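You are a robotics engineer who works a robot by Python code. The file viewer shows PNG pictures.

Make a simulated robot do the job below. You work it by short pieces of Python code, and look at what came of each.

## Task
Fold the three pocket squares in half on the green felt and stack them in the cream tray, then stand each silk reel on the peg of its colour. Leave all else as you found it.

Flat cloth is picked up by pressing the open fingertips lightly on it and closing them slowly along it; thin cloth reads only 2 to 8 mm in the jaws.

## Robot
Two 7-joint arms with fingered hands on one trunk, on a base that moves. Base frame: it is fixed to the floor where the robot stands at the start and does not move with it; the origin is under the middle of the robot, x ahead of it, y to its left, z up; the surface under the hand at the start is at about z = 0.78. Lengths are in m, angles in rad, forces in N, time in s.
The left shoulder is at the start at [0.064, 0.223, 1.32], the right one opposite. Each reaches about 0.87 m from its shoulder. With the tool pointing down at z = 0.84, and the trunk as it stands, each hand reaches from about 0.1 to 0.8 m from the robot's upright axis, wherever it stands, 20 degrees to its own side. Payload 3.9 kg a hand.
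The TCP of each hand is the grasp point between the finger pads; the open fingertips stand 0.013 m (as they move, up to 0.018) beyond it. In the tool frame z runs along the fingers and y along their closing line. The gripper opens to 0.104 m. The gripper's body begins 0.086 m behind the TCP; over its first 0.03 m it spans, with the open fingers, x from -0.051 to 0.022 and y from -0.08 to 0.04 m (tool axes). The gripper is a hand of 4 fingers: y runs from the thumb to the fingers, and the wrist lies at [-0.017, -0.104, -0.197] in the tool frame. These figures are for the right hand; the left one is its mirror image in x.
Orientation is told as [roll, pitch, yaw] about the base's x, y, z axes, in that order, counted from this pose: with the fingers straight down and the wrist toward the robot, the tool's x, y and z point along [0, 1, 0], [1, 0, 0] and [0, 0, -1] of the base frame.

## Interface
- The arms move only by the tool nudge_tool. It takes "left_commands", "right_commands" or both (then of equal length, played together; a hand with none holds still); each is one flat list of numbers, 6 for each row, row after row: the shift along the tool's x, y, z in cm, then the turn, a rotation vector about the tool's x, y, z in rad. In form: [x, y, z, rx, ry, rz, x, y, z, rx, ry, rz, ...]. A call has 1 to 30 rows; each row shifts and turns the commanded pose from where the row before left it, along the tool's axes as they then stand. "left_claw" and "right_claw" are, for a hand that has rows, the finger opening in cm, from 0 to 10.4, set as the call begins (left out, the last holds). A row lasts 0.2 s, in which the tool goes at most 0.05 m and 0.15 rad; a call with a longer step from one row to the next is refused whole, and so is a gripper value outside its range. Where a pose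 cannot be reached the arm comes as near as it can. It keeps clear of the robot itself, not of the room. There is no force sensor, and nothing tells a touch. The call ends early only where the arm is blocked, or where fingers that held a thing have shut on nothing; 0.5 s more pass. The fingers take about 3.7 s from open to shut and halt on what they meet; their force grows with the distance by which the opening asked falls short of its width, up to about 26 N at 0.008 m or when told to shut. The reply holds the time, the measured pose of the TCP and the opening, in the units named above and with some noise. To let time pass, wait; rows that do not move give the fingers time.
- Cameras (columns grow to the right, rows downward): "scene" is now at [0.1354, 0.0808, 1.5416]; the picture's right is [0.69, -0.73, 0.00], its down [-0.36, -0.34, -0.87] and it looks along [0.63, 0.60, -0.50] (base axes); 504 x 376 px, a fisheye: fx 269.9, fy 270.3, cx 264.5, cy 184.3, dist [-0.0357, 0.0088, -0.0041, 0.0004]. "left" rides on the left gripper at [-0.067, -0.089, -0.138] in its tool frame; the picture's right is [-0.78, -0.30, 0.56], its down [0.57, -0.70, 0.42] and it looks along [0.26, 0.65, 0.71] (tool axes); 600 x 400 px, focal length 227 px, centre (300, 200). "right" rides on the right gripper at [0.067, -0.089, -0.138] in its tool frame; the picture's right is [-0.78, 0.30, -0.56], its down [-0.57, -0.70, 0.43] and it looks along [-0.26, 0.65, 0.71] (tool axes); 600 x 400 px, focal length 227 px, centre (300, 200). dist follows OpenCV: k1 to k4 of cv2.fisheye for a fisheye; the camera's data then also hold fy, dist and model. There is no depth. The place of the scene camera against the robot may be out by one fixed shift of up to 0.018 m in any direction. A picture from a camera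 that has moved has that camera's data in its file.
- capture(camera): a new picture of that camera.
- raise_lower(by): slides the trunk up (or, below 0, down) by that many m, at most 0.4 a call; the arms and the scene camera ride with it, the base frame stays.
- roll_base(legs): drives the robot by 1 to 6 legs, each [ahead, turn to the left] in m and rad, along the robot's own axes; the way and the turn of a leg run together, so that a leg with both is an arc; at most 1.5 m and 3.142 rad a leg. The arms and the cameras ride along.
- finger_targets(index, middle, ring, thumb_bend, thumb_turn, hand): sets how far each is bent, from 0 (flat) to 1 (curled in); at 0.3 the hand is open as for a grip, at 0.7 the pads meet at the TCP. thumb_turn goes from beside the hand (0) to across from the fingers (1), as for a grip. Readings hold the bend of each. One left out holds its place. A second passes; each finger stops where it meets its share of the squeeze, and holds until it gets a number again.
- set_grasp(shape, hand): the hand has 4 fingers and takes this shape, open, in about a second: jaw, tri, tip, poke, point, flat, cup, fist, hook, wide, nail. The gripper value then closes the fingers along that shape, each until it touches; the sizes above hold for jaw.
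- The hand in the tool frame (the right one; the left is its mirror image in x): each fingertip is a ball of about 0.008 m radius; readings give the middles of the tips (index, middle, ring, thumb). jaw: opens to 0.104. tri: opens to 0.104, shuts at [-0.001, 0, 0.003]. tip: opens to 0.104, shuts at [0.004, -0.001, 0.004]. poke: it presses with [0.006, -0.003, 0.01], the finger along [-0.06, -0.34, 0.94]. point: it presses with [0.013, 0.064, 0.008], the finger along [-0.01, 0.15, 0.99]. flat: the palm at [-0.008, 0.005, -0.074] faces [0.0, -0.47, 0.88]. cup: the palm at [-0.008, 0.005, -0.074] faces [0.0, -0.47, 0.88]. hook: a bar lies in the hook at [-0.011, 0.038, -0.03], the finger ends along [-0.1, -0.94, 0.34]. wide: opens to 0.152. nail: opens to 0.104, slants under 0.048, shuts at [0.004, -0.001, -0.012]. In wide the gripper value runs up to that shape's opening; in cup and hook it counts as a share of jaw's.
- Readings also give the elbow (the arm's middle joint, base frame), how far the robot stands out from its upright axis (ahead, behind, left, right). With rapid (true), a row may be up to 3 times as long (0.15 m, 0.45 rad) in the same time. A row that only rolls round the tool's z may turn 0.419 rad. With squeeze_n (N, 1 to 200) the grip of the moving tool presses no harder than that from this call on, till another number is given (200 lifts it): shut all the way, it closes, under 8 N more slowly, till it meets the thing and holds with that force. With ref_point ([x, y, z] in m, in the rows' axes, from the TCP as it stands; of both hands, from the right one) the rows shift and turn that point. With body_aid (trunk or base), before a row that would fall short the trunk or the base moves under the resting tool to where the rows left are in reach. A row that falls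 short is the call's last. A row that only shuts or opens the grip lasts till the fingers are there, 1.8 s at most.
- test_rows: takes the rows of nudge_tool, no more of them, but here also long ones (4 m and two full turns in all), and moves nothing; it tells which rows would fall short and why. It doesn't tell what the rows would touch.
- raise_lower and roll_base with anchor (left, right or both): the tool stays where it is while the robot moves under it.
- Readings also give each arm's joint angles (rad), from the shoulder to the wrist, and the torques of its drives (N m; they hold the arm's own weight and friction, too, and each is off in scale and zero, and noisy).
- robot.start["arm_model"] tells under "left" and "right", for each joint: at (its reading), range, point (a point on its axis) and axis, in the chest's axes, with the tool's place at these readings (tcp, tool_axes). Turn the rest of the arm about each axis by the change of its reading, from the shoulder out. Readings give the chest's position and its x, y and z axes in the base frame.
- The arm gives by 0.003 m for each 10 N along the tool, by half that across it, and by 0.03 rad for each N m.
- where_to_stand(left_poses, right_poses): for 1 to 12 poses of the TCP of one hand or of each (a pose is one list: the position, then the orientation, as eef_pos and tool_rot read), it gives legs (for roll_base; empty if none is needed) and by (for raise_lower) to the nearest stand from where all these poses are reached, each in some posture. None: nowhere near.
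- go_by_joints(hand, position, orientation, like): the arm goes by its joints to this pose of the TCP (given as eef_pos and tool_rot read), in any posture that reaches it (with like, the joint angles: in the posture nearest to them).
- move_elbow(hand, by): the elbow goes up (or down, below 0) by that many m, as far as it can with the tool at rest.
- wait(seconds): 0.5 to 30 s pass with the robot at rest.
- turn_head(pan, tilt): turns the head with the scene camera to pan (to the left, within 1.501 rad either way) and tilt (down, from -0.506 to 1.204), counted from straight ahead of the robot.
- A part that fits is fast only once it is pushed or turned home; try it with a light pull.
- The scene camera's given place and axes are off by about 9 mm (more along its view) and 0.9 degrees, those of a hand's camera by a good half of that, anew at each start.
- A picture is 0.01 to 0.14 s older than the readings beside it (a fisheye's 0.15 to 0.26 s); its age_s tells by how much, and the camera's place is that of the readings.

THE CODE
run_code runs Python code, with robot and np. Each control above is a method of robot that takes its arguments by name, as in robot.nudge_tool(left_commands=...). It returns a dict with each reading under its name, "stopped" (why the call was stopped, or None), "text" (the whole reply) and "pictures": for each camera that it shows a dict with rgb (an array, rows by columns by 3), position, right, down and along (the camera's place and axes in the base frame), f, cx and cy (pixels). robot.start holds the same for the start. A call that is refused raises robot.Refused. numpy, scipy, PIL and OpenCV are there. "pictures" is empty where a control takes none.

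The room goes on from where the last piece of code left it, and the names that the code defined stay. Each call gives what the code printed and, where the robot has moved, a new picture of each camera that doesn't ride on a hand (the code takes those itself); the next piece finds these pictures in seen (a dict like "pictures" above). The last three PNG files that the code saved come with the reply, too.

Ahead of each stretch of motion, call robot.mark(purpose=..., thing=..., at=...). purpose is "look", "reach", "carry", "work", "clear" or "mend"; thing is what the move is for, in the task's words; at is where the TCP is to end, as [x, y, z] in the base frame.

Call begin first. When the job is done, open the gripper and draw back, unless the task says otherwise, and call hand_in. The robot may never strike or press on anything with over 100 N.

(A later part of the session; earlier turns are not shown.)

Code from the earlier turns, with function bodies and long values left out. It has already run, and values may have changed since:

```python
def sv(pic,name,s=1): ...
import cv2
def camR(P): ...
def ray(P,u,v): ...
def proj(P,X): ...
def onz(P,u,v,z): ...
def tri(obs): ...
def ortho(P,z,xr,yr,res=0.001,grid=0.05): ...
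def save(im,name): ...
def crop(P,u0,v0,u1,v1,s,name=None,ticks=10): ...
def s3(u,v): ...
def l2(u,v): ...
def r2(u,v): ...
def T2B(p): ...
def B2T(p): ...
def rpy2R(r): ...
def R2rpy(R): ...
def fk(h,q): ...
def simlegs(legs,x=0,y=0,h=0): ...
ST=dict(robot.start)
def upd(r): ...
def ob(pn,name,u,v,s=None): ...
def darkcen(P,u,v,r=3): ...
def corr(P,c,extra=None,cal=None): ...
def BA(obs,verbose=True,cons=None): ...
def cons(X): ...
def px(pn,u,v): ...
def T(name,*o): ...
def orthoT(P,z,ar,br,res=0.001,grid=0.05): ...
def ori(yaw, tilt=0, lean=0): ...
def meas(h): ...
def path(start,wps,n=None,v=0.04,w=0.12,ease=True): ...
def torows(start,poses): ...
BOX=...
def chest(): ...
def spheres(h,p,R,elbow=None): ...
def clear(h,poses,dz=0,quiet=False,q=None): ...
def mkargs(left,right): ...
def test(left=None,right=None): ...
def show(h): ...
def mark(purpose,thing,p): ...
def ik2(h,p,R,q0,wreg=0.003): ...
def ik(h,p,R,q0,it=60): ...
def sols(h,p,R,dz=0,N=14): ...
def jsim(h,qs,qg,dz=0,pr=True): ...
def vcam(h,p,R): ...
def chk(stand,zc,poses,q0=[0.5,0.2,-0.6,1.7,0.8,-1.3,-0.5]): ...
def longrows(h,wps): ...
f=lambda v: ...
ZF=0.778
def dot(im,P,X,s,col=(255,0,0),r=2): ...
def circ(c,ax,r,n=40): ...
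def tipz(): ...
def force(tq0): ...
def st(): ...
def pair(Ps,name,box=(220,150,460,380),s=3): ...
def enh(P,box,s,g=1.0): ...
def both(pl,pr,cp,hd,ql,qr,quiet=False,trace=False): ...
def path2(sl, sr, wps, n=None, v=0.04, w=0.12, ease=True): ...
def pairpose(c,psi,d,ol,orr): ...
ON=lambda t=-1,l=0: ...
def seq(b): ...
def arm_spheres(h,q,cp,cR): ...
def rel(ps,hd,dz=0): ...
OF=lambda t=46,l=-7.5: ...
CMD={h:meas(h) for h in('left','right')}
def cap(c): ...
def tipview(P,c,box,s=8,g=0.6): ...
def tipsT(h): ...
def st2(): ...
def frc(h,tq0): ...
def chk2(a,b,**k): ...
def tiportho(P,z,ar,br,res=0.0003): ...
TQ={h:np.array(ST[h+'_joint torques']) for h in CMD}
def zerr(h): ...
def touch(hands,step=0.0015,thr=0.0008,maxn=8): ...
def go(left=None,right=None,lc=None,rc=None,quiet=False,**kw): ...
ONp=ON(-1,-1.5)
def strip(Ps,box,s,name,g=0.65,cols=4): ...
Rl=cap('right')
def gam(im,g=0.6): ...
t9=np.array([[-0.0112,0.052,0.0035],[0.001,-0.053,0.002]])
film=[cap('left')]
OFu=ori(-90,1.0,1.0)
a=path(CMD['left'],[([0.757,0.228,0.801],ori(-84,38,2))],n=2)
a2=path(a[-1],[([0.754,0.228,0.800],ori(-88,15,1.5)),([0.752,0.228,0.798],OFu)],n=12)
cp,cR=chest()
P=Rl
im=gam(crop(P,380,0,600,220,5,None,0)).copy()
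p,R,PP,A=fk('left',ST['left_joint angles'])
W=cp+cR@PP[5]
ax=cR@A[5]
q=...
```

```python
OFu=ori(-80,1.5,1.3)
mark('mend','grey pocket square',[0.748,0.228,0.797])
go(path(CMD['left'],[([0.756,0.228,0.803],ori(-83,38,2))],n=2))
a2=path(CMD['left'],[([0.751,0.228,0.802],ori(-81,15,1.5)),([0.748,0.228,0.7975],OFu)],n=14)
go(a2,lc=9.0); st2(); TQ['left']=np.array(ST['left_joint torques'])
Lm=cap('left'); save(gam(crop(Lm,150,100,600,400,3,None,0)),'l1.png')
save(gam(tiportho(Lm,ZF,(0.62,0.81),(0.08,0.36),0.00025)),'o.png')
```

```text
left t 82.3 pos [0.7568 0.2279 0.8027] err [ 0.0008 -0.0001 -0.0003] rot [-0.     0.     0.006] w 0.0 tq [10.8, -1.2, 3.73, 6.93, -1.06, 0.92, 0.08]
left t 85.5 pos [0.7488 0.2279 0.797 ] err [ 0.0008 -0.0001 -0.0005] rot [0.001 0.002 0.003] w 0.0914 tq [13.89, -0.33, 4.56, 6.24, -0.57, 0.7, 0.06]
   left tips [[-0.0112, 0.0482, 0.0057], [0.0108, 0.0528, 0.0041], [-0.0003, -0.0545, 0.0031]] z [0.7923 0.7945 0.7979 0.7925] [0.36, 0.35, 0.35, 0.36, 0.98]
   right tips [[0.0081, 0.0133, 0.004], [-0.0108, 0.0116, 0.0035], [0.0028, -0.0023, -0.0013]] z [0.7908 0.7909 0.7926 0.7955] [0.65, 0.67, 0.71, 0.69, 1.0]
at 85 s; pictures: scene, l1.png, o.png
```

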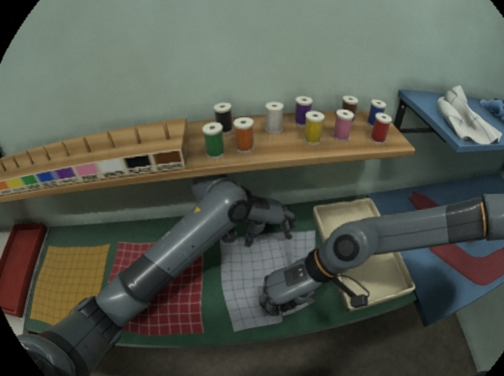

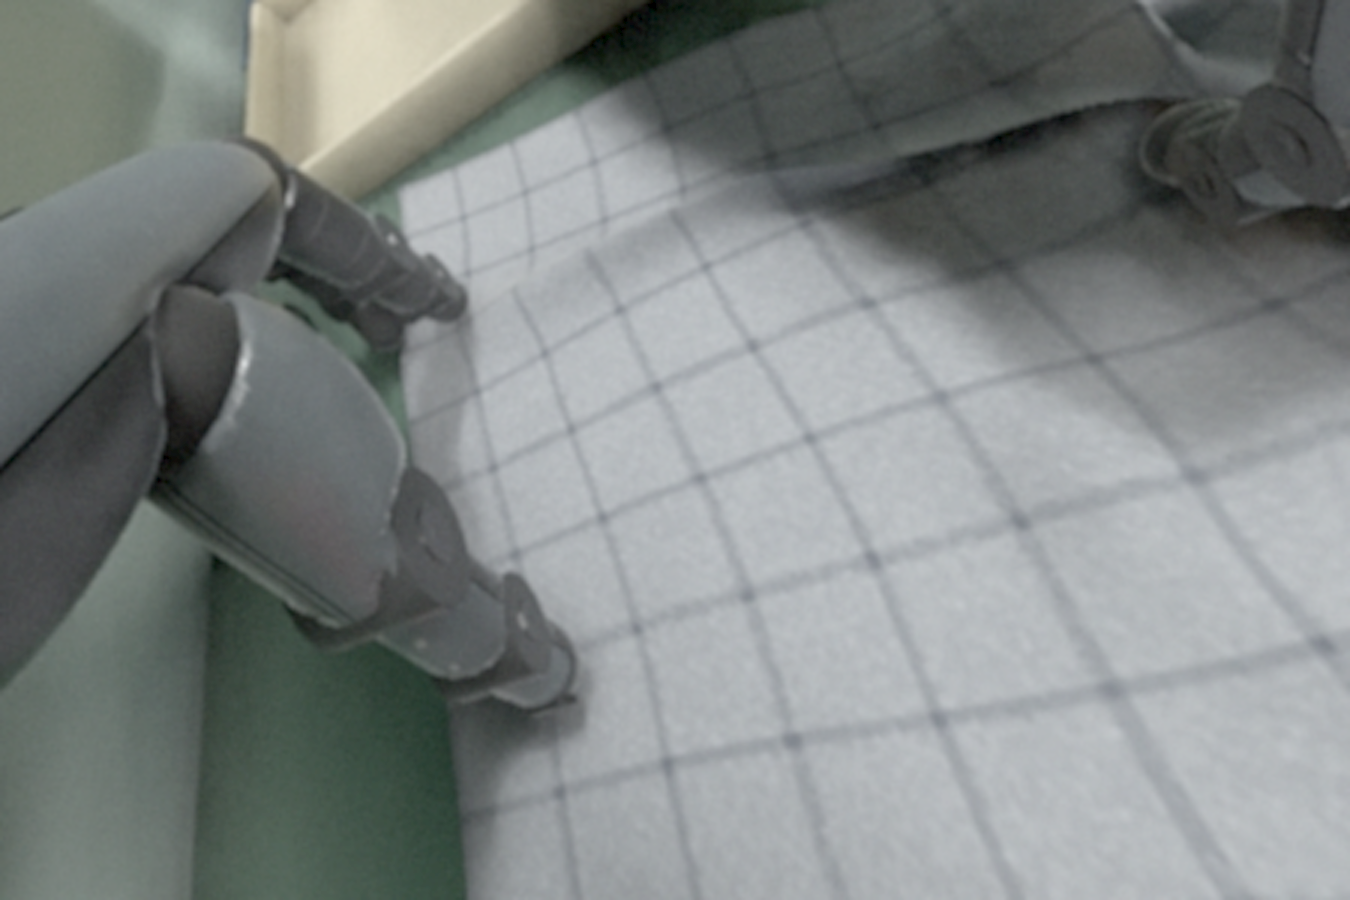

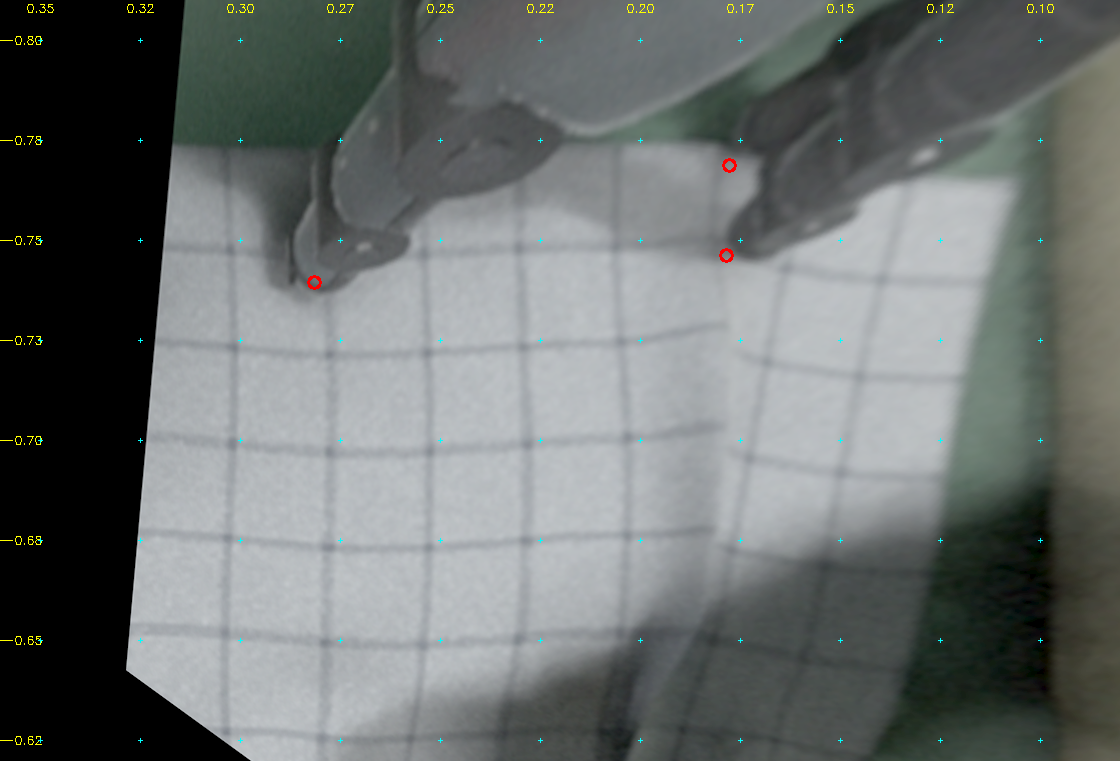

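```python
go([(np.array([0.747,0.227,0.7922]),OFu)]); st2(); print(frc('left',TQ['left']))
film=[cap('left')]
mark('work','grey pocket square',[0.747,0.227,0.789])
go([(np.array([0.747,0.227,0.7888]),OFu)],lc=0); print(frc('left',TQ['left'])); film.append(cap('left'))
def watch(h,n=6):
    w=ST[h+'_grip_width']
    for i in range(n):
        upd(robot.wait(seconds=0.5)); print(ST['time'],ST[h+'_grip_width'],np.array(ST[h+'_fingertips'])[[0,1,3]].round(4).tolist(),tipsT(h)[[0,1,3],2],frc(h,TQ[h]).round(1)); film.append(cap(h))
        if abs(ST[h+'_grip_width']-w)<0.003: break
        w=ST[h+'_grip_width']
watch('left')
strip(film,(250,160,400,350),3,'c.png',0.6,4)
```

```text
left t 85.9 pos [0.7485 0.2268 0.7922] err [ 0.0015 -0.0002  0.    ] rot [0.001 0.004 0.003] w 0.0914 tq [13.47, -0.14, 4.19, 6.23, -0.72, 0.55, 0.1]
   left tips [[-0.0112, 0.0482, 0.0057], [0.0108, 0.0528, 0.0041], [-0.0003, -0.0545, 0.0031]] z [0.7875 0.7898 0.7932 0.7877] [0.36, 0.35, 0.35, 0.36, 0.98]
   right tips [[0.0081, 0.0133, 0.004], [-0.0108, 0.0116, 0.0035], [0.0028, -0.0023, -0.0013]] z [0.7908 0.7909 0.7926 0.7955] [0.65, 0.67, 0.71, 0.69, 1.0]
[ 0.7484 -0.5528  0.2542]
left t 86.6 pos [0.7483 0.2278 0.7909] err [0.0013 0.0008 0.0021] rot [0.004 0.006 0.003] w 0.081 tq [12.17, -0.25, 2.8, 5.78, -0.45, 0.57, 0.14]
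[1.784  0.3171 2.8844]
87.1 0.0744 [[-0.0116, 0.0408, 0.0041], [0.0113, 0.0404, 0.0038], [-0.0001, -0.0505, 0.0036]] [0.7876 0.7886 0.7865] [0.3 0.7 4.9]
87.6 0.067 [[-0.0097, 0.0336, 0.0041], [0.011, 0.0348, 0.004], [0.0014, -0.0516, 0.0014]] [0.7877 0.7884 0.7885] [ 2.  -1.1  4.3]
88.2 0.06 [[-0.0092, 0.0303, 0.0045], [0.0109, 0.0275, 0.0038], [0.0014, -0.0516, 0.0014]] [0.7877 0.7888 0.7886] [ 1.5 -1.4  5. ]
88.8 0.052 [[-0.0089, 0.0223, 0.0041], [0.0104, 0.02, 0.0035], [0.001, -0.0513, 0.0013]] [0.7881 0.7892 0.7889] [ 1.  -1.9  5.7]
89.4 0.0498 [[-0.0082, 0.0175, 0.0039], [0.0104, 0.02, 0.0035], [0.001, -0.049, 0.0039]] [0.7885 0.7895 0.7867] [ 0.3 -0.   6.2]
at 89 s; pictures: scene, c.png
```

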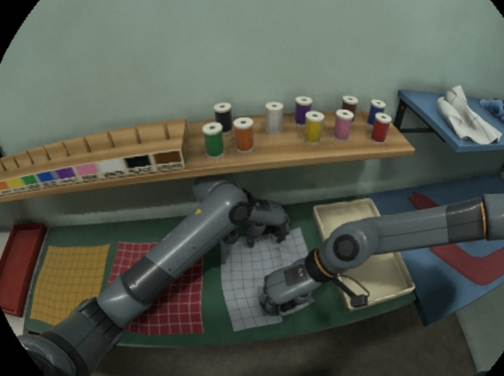

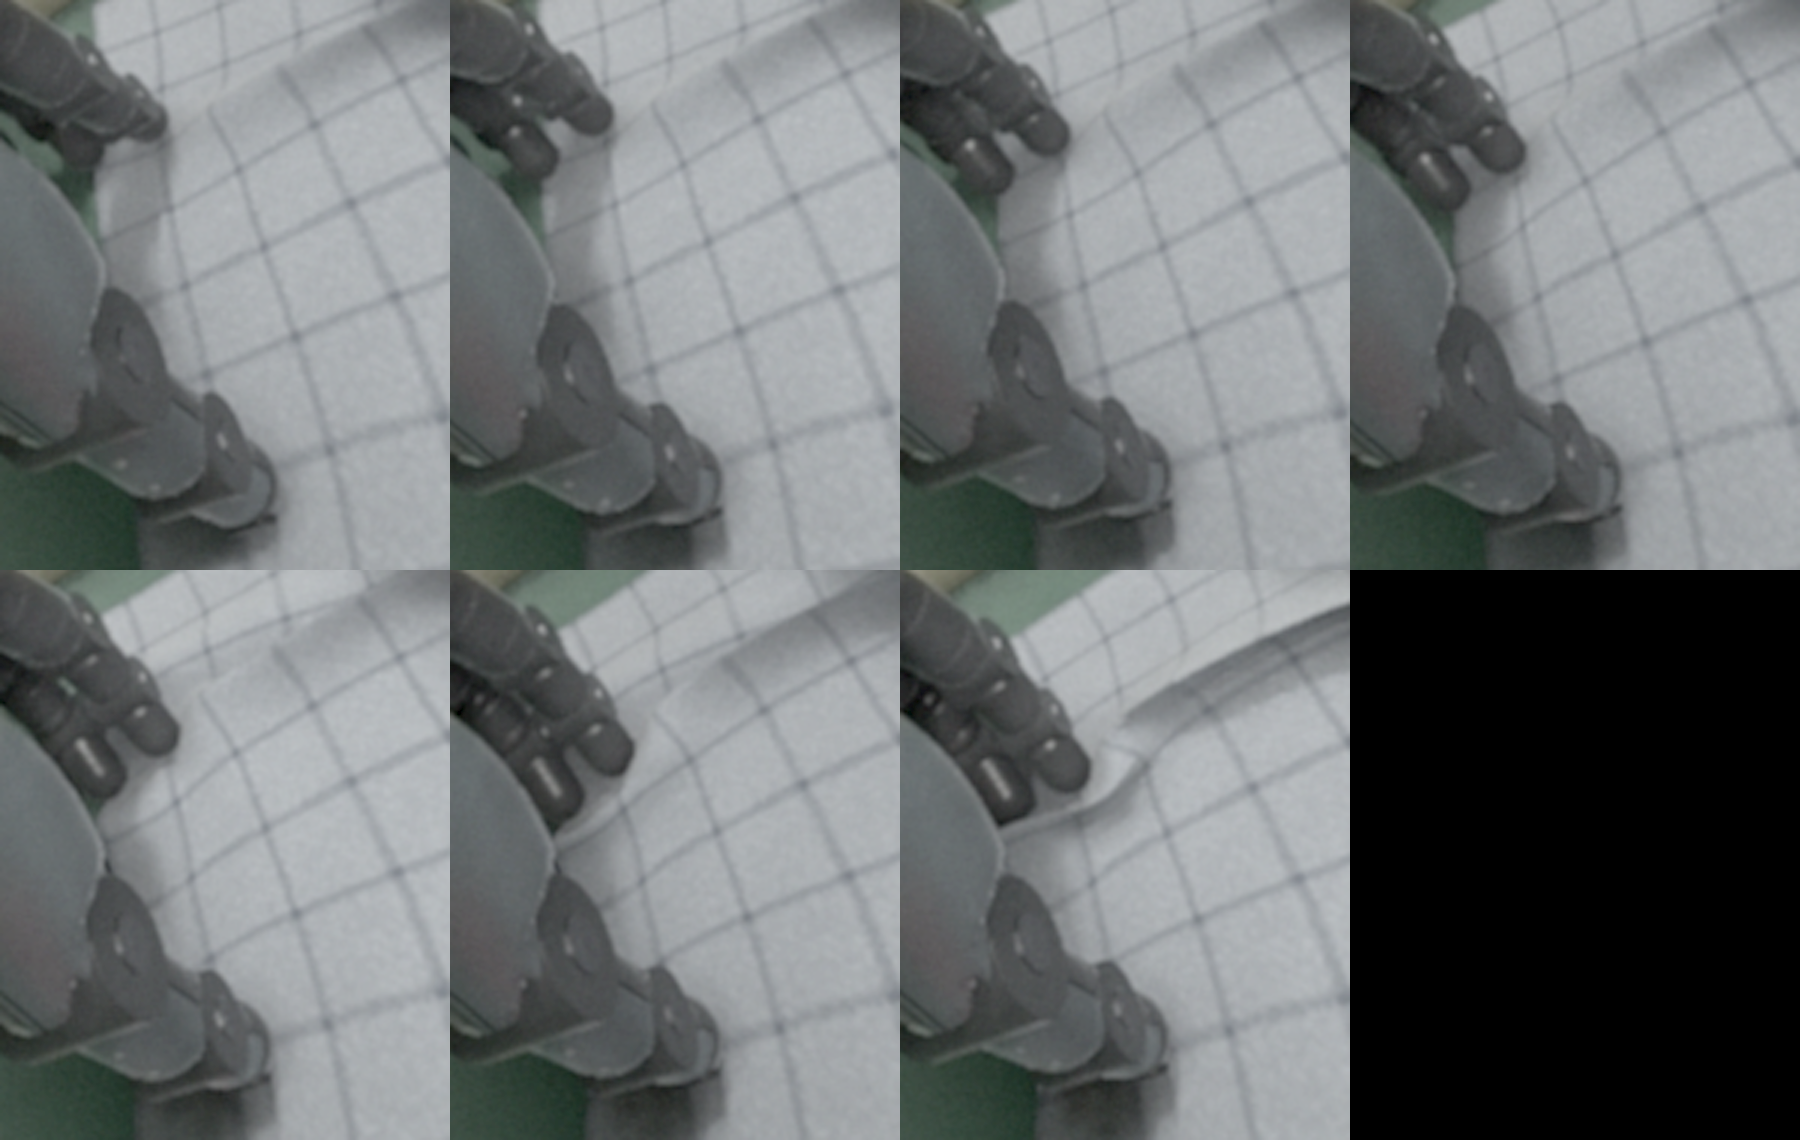

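```python
film=[]; watch('left',5); 
strip(film,(250,160,400,350),3,'c.png',0.6,3); Ln=film[-1]; save(gam(crop(Ln,150,100,600,400,3,None,0)),'l1.png')
```

```text
90.9 0.0 [[-0.0063, -0.0048, 0.0014], [0.0108, -0.0032, 0.002], [0.0022, -0.0113, 0.0003]] [0.7885 0.7884 0.7897] [ 0.8 -1.9  2.6]
91.4 0.0 [[-0.0063, -0.0048, 0.0014], [0.0108, -0.0032, 0.002], [0.0022, -0.0113, 0.0003]] [0.7885 0.7884 0.7897] [-0.3 -1.2  3.2]
at 91 s; pictures: scene, c.png, l1.png
```

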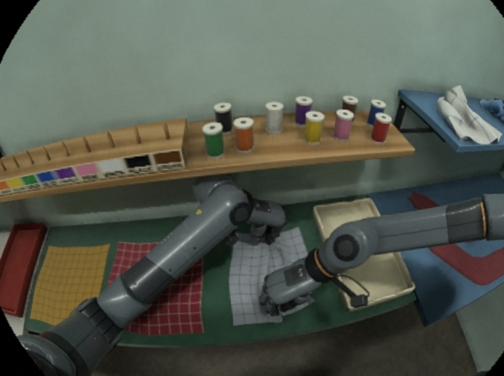

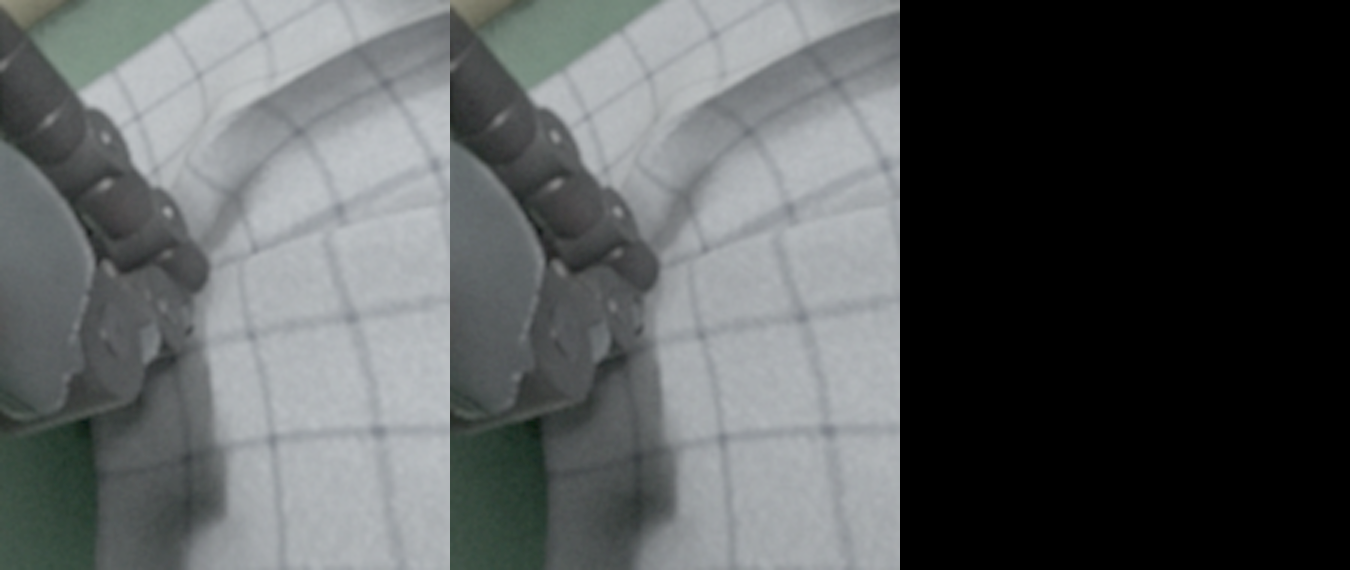

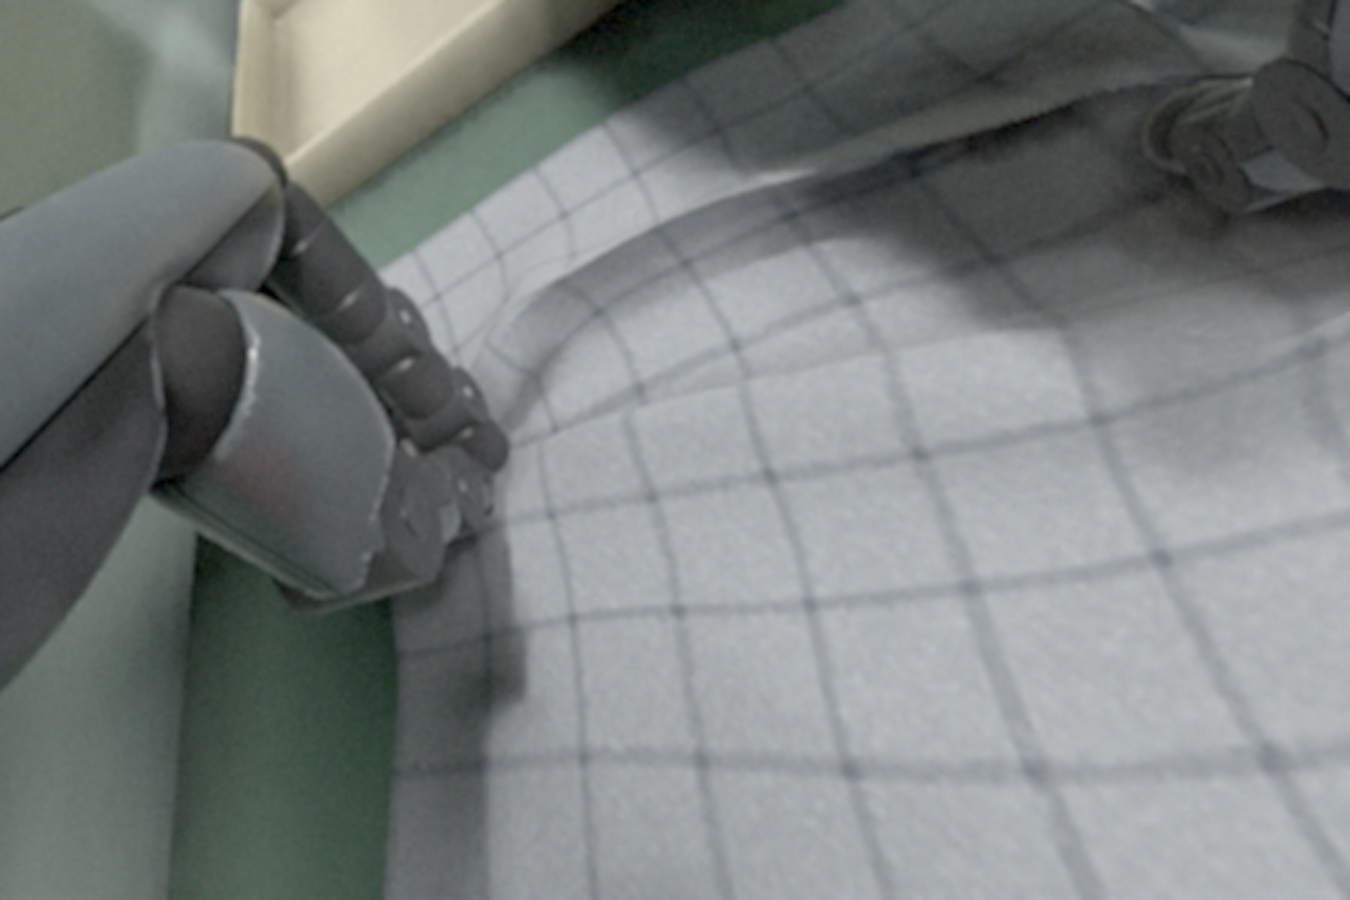

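```python
a,b=path2(CMD['left'],CMD['right'],[(([0.747,0.227,0.797],ori(-80,10,1.3)),([0.557,0.225,0.799],ONp)),(([0.747,0.227,0.812],ori(-80,22,1.3)),([0.557,0.225,0.812],ONp))],n=6)
chk2(a,b); go(a,b); st2()
Lo=cap('left');Ro=cap('right'); save(gam(crop(Lo,150,50,600,400,3,None,0)),'l1.png'); save(gam(crop(Ro,150,100,600,400,3,None,0)),'r1.png')
```

```text
{'env': (0.019, 2, 'left', 'wrist', 'shelf'), 'pair': (0.028, 5, 'cam', 'kn'), 'ik': (0.0, 5, 'right'), 'marg': (0.49, 5, 'right', 4), 'swmin': (0.347, 5, 'right'), 'swmax': (0.472, 0, 'left')} 
   ql [ 0.33  0.47 -0.72  2.    0.5  -1.07 -0.4 ] qr [ 1.27  1.14 -1.74  2.02 -1.14  0.54  2.11]
left t 93.0 pos [0.7488 0.2271 0.8115] err [ 0.0018  0.0001 -0.0005] rot [-0.001 -0.001  0.002] w 0.0018 tq [11.1, -0.26, 4.21, 6.44, -0.89, 0.84, 0.07]
right t 93.0 pos [0.5581 0.2255 0.8104] err [ 0.0011  0.0005 -0.0016] rot [0.002 0.001 0.003] w 0.0048 tq [13.14, 4.58, 7.44, 1.53, 1.08, -0.19, -0.11]
   left tips [[-0.0072, -0.0022, 0.0022], [0.0103, -0.0006, 0.0], [0.0018, -0.0091, -0.0003]] z [0.8066 0.8152 0.8225 0.8117] [0.73, 0.73, 0.71, 0.64, 1.0]
   right tips [[0.0076, 0.0134, 0.0052], [-0.0111, 0.0104, 0.0039], [0.0028, -0.0023, -0.0013]] z [0.8057 0.8065 0.8091 0.8117] [0.64, 0.68, 0.71, 0.69, 1.0]
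at 93 s; pictures: scene, l1.png, r1.png
```

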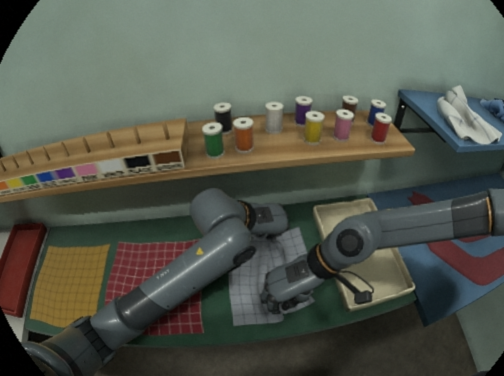

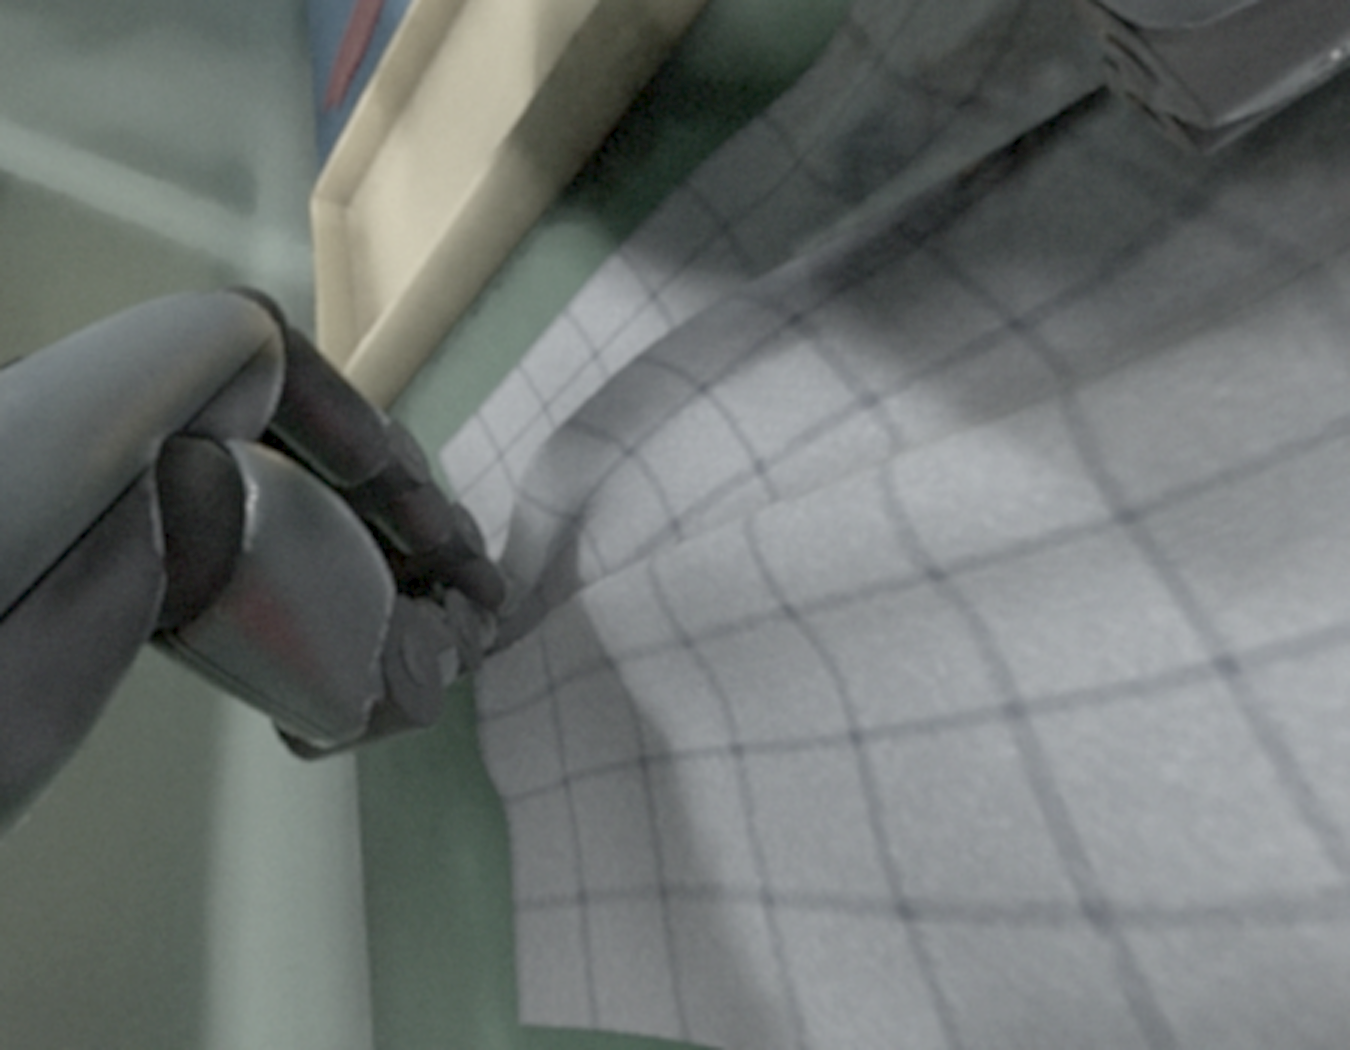

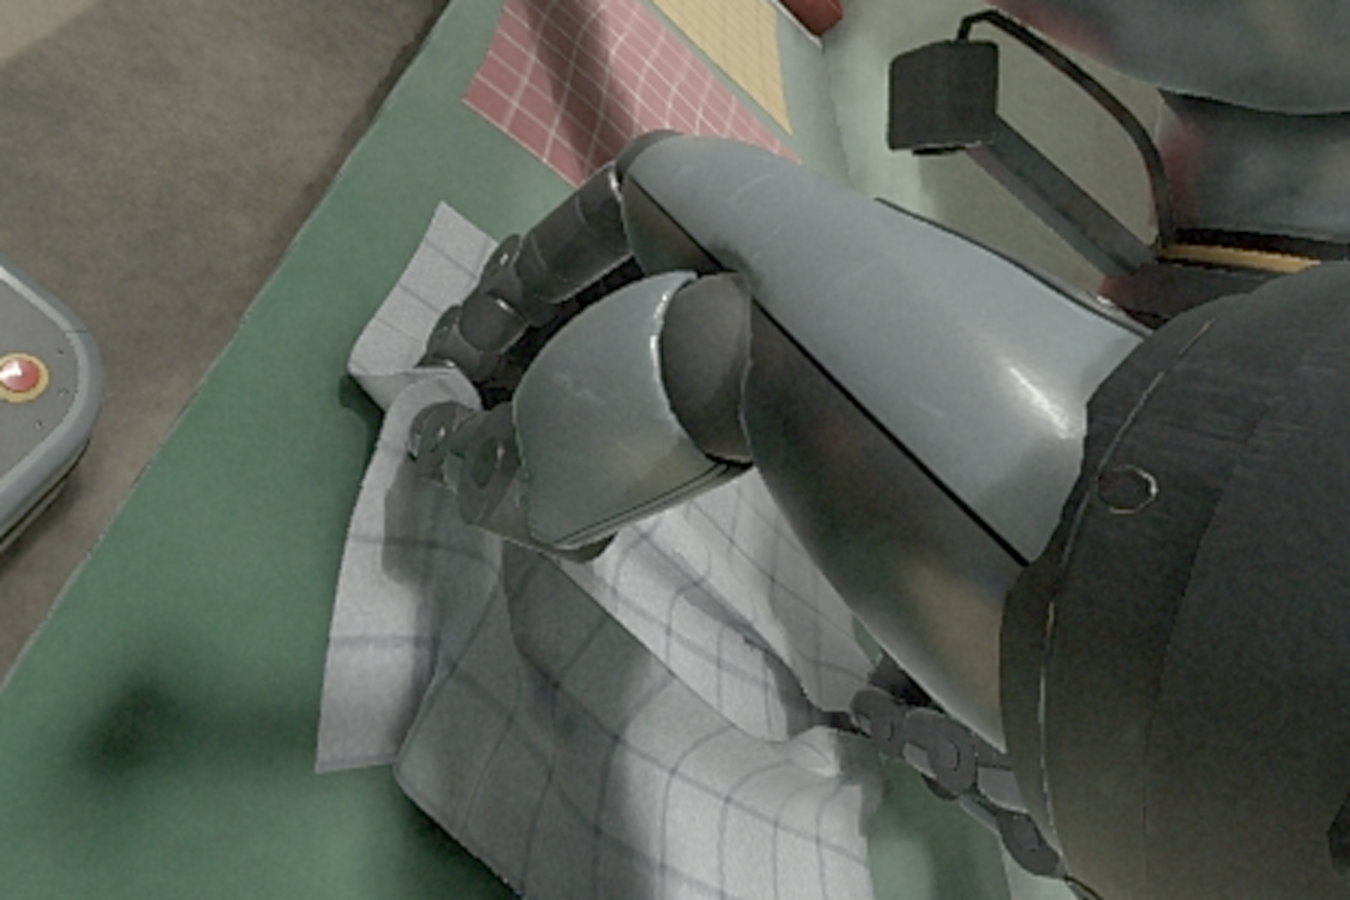

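```python
So=cap('scene')
save(np.hstack([gam(tiportho(P,ZF+0.002,(0.60,0.81),(0.11,0.34),0.0003)) for P in (Ln,Lo)]),'o.png')
save(gam(orthoT(corr(So,'S'),ZF,(0.48,0.85),(0.07,0.42),0.0004,0.05)),'o2.png')
save(gam(crop(Ro,330,230,470,400,8,None,0)),'c.png')
```

```text
at 93 s; pictures: o.png, o2.png, c.png
```

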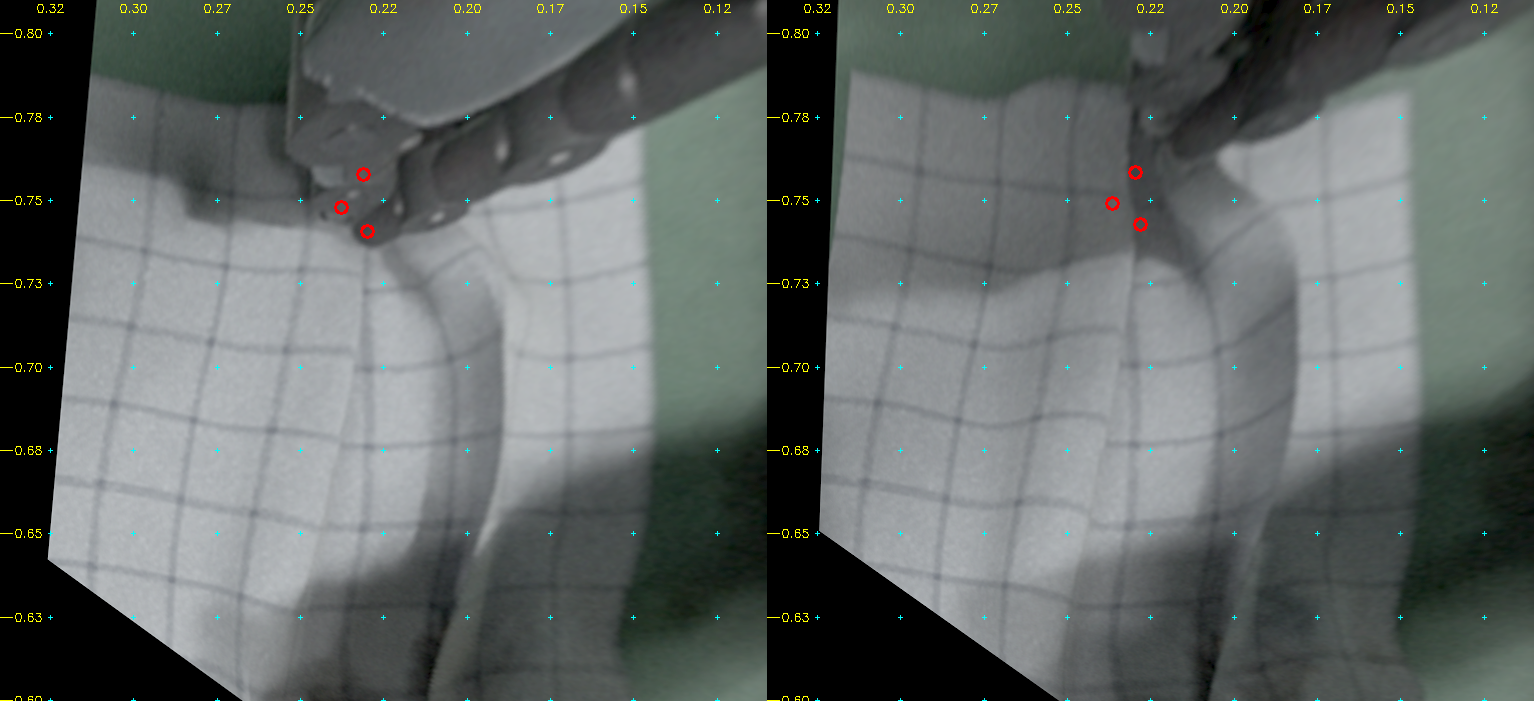

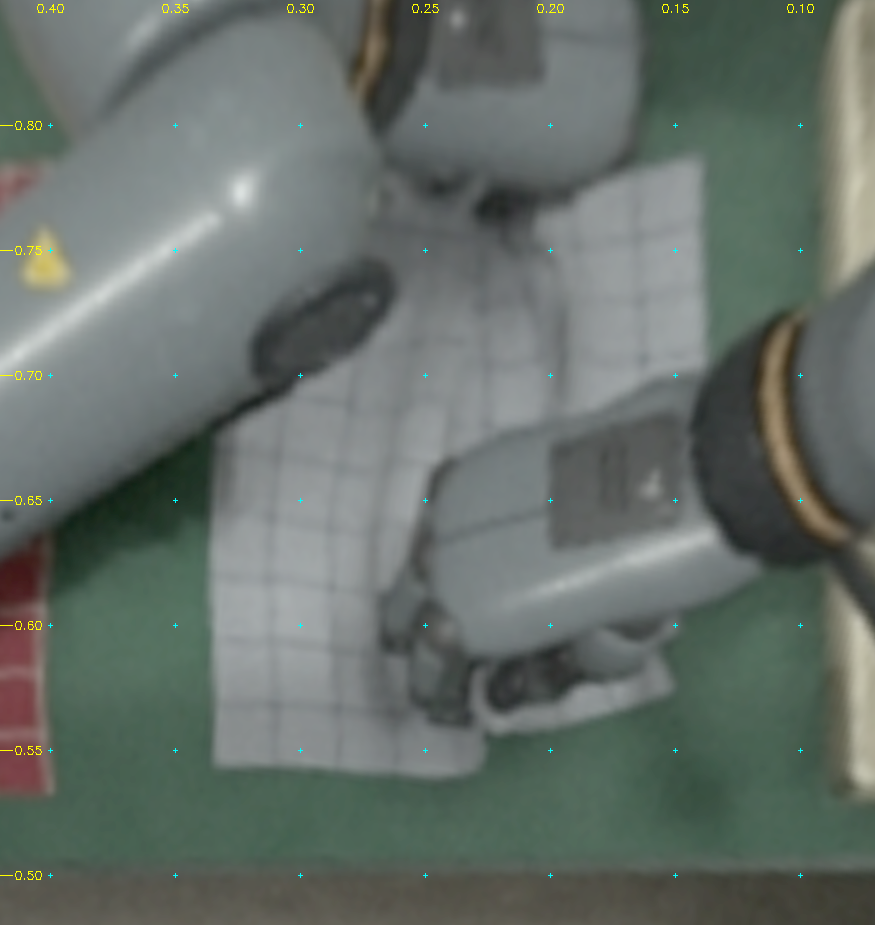

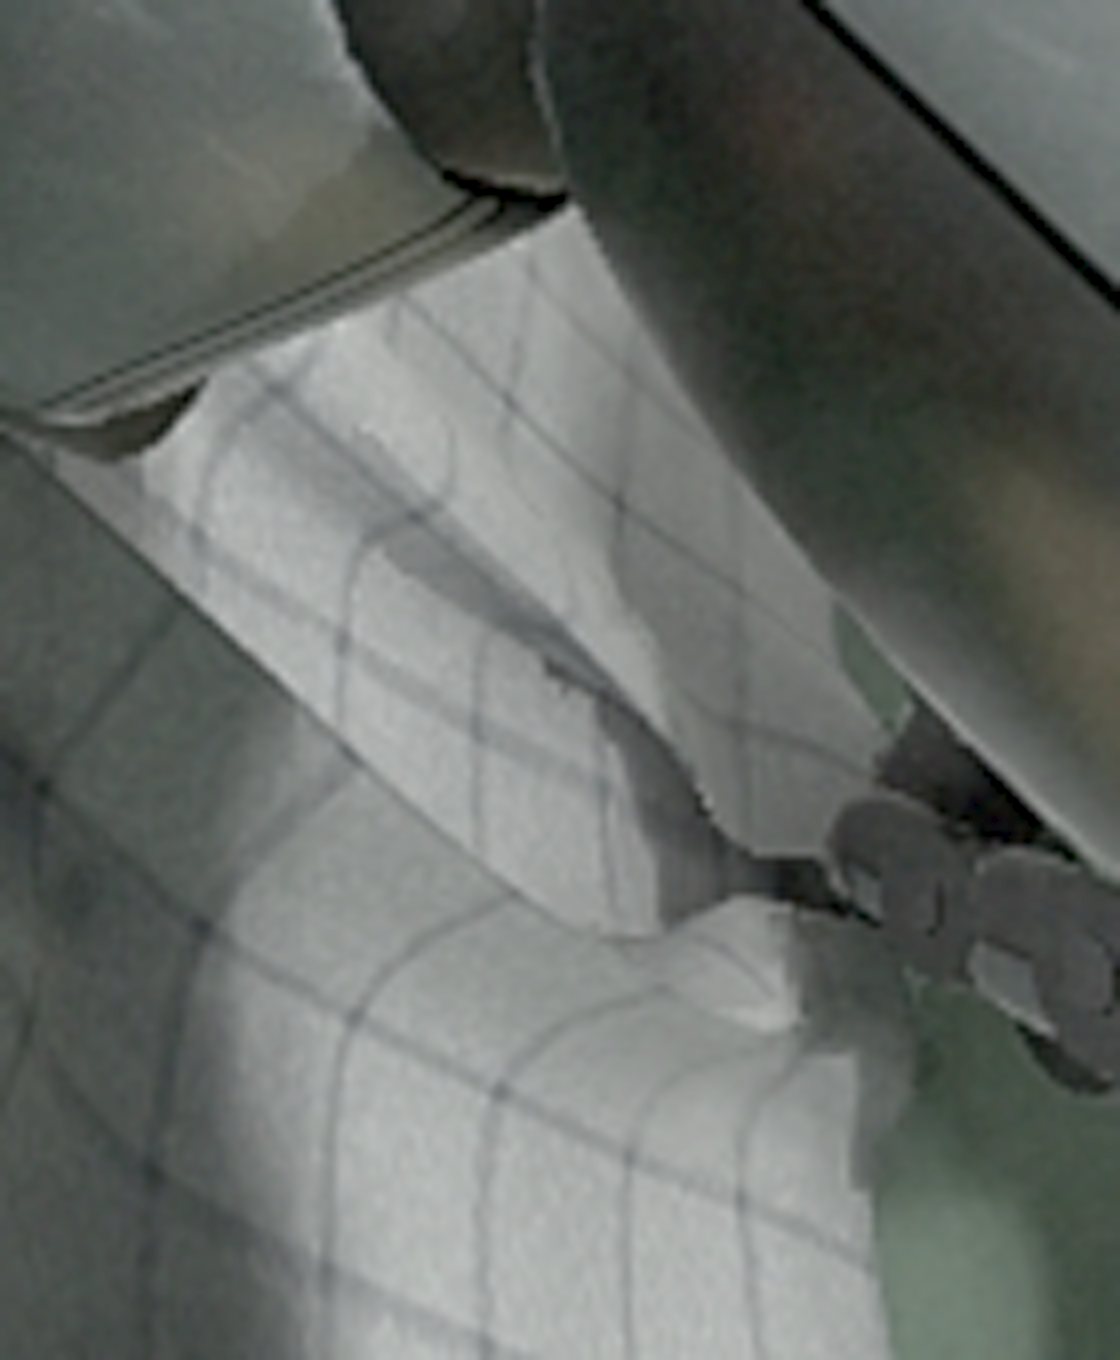

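```python
mark('work','grey pocket square',[0.555,0.225,0.87])
a,b=path2(CMD['left'],CMD['right'],[(([0.745,0.227,0.816],ori(-83,30,1.3)),([0.553,0.225,0.87],ONp))],n=10)
chk2(a,b); go(a,b,lc=5.5); st2()
Lo=cap('left');Ro=cap('right'); save(gam(crop(Lo,150,0,600,400,3,None,0)),'l1.png'); save(gam(crop(Ro,150,100,600,400,3,None,0)),'r1.png'); So=cap('scene'); save(gam(crop(So,190,190,370,350,7,None,0)),'s1.png')
```

```text
{'env': (0.026, 0, 'left', 'wrist', 'shelf'), 'pair': (0.016, 9, 'housing', 'kn'), 'ik': (0.0, 9, 'right'), 'marg': (0.39, 8, 'right', 4), 'swmin': (0.32, 9, 'right'), 'swmax': (0.417, 0, 'left')} 
   ql [ 0.29  0.5  -0.76  2.05  0.38 -1.   -0.44] qr [ 1.4   1.23 -1.74  2.13 -1.08  0.59  2.17]
left t 95.9 pos [0.7463 0.2268 0.8156] err [ 0.0013 -0.0002 -0.0004] rot [-0.    -0.     0.001] w 0.0562 tq [10.4, -0.12, 3.66, 7.03, -1.15, 0.79, 0.17]
right t 95.9 pos [0.554  0.225  0.8693] err [ 0.001   0.     -0.0007] rot [ 0.003 -0.001  0.003] w 0.0048 tq [13.01, 3.27, 7.65, 0.58, 1.11, -0.33, -0.09]
   left tips [[-0.0107, 0.0343, 0.0037], [0.011, 0.0358, 0.0042], [0.0, -0.0358, 0.0018]] z [0.8099 0.8203 0.8342 0.8112] [0.49, 0.48, 0.49, 0.47, 1.0]
   right tips [[0.0076, 0.0134, 0.0052], [-0.0111, 0.0104, 0.0039], [0.0028, -0.0023, -0.0013]] z [0.8645 0.8655 0.8679 0.8706] [0.64, 0.68, 0.71, 0.69, 1.0]
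at 96 s; pictures: scene, l1.png, r1.png, s1.png
```

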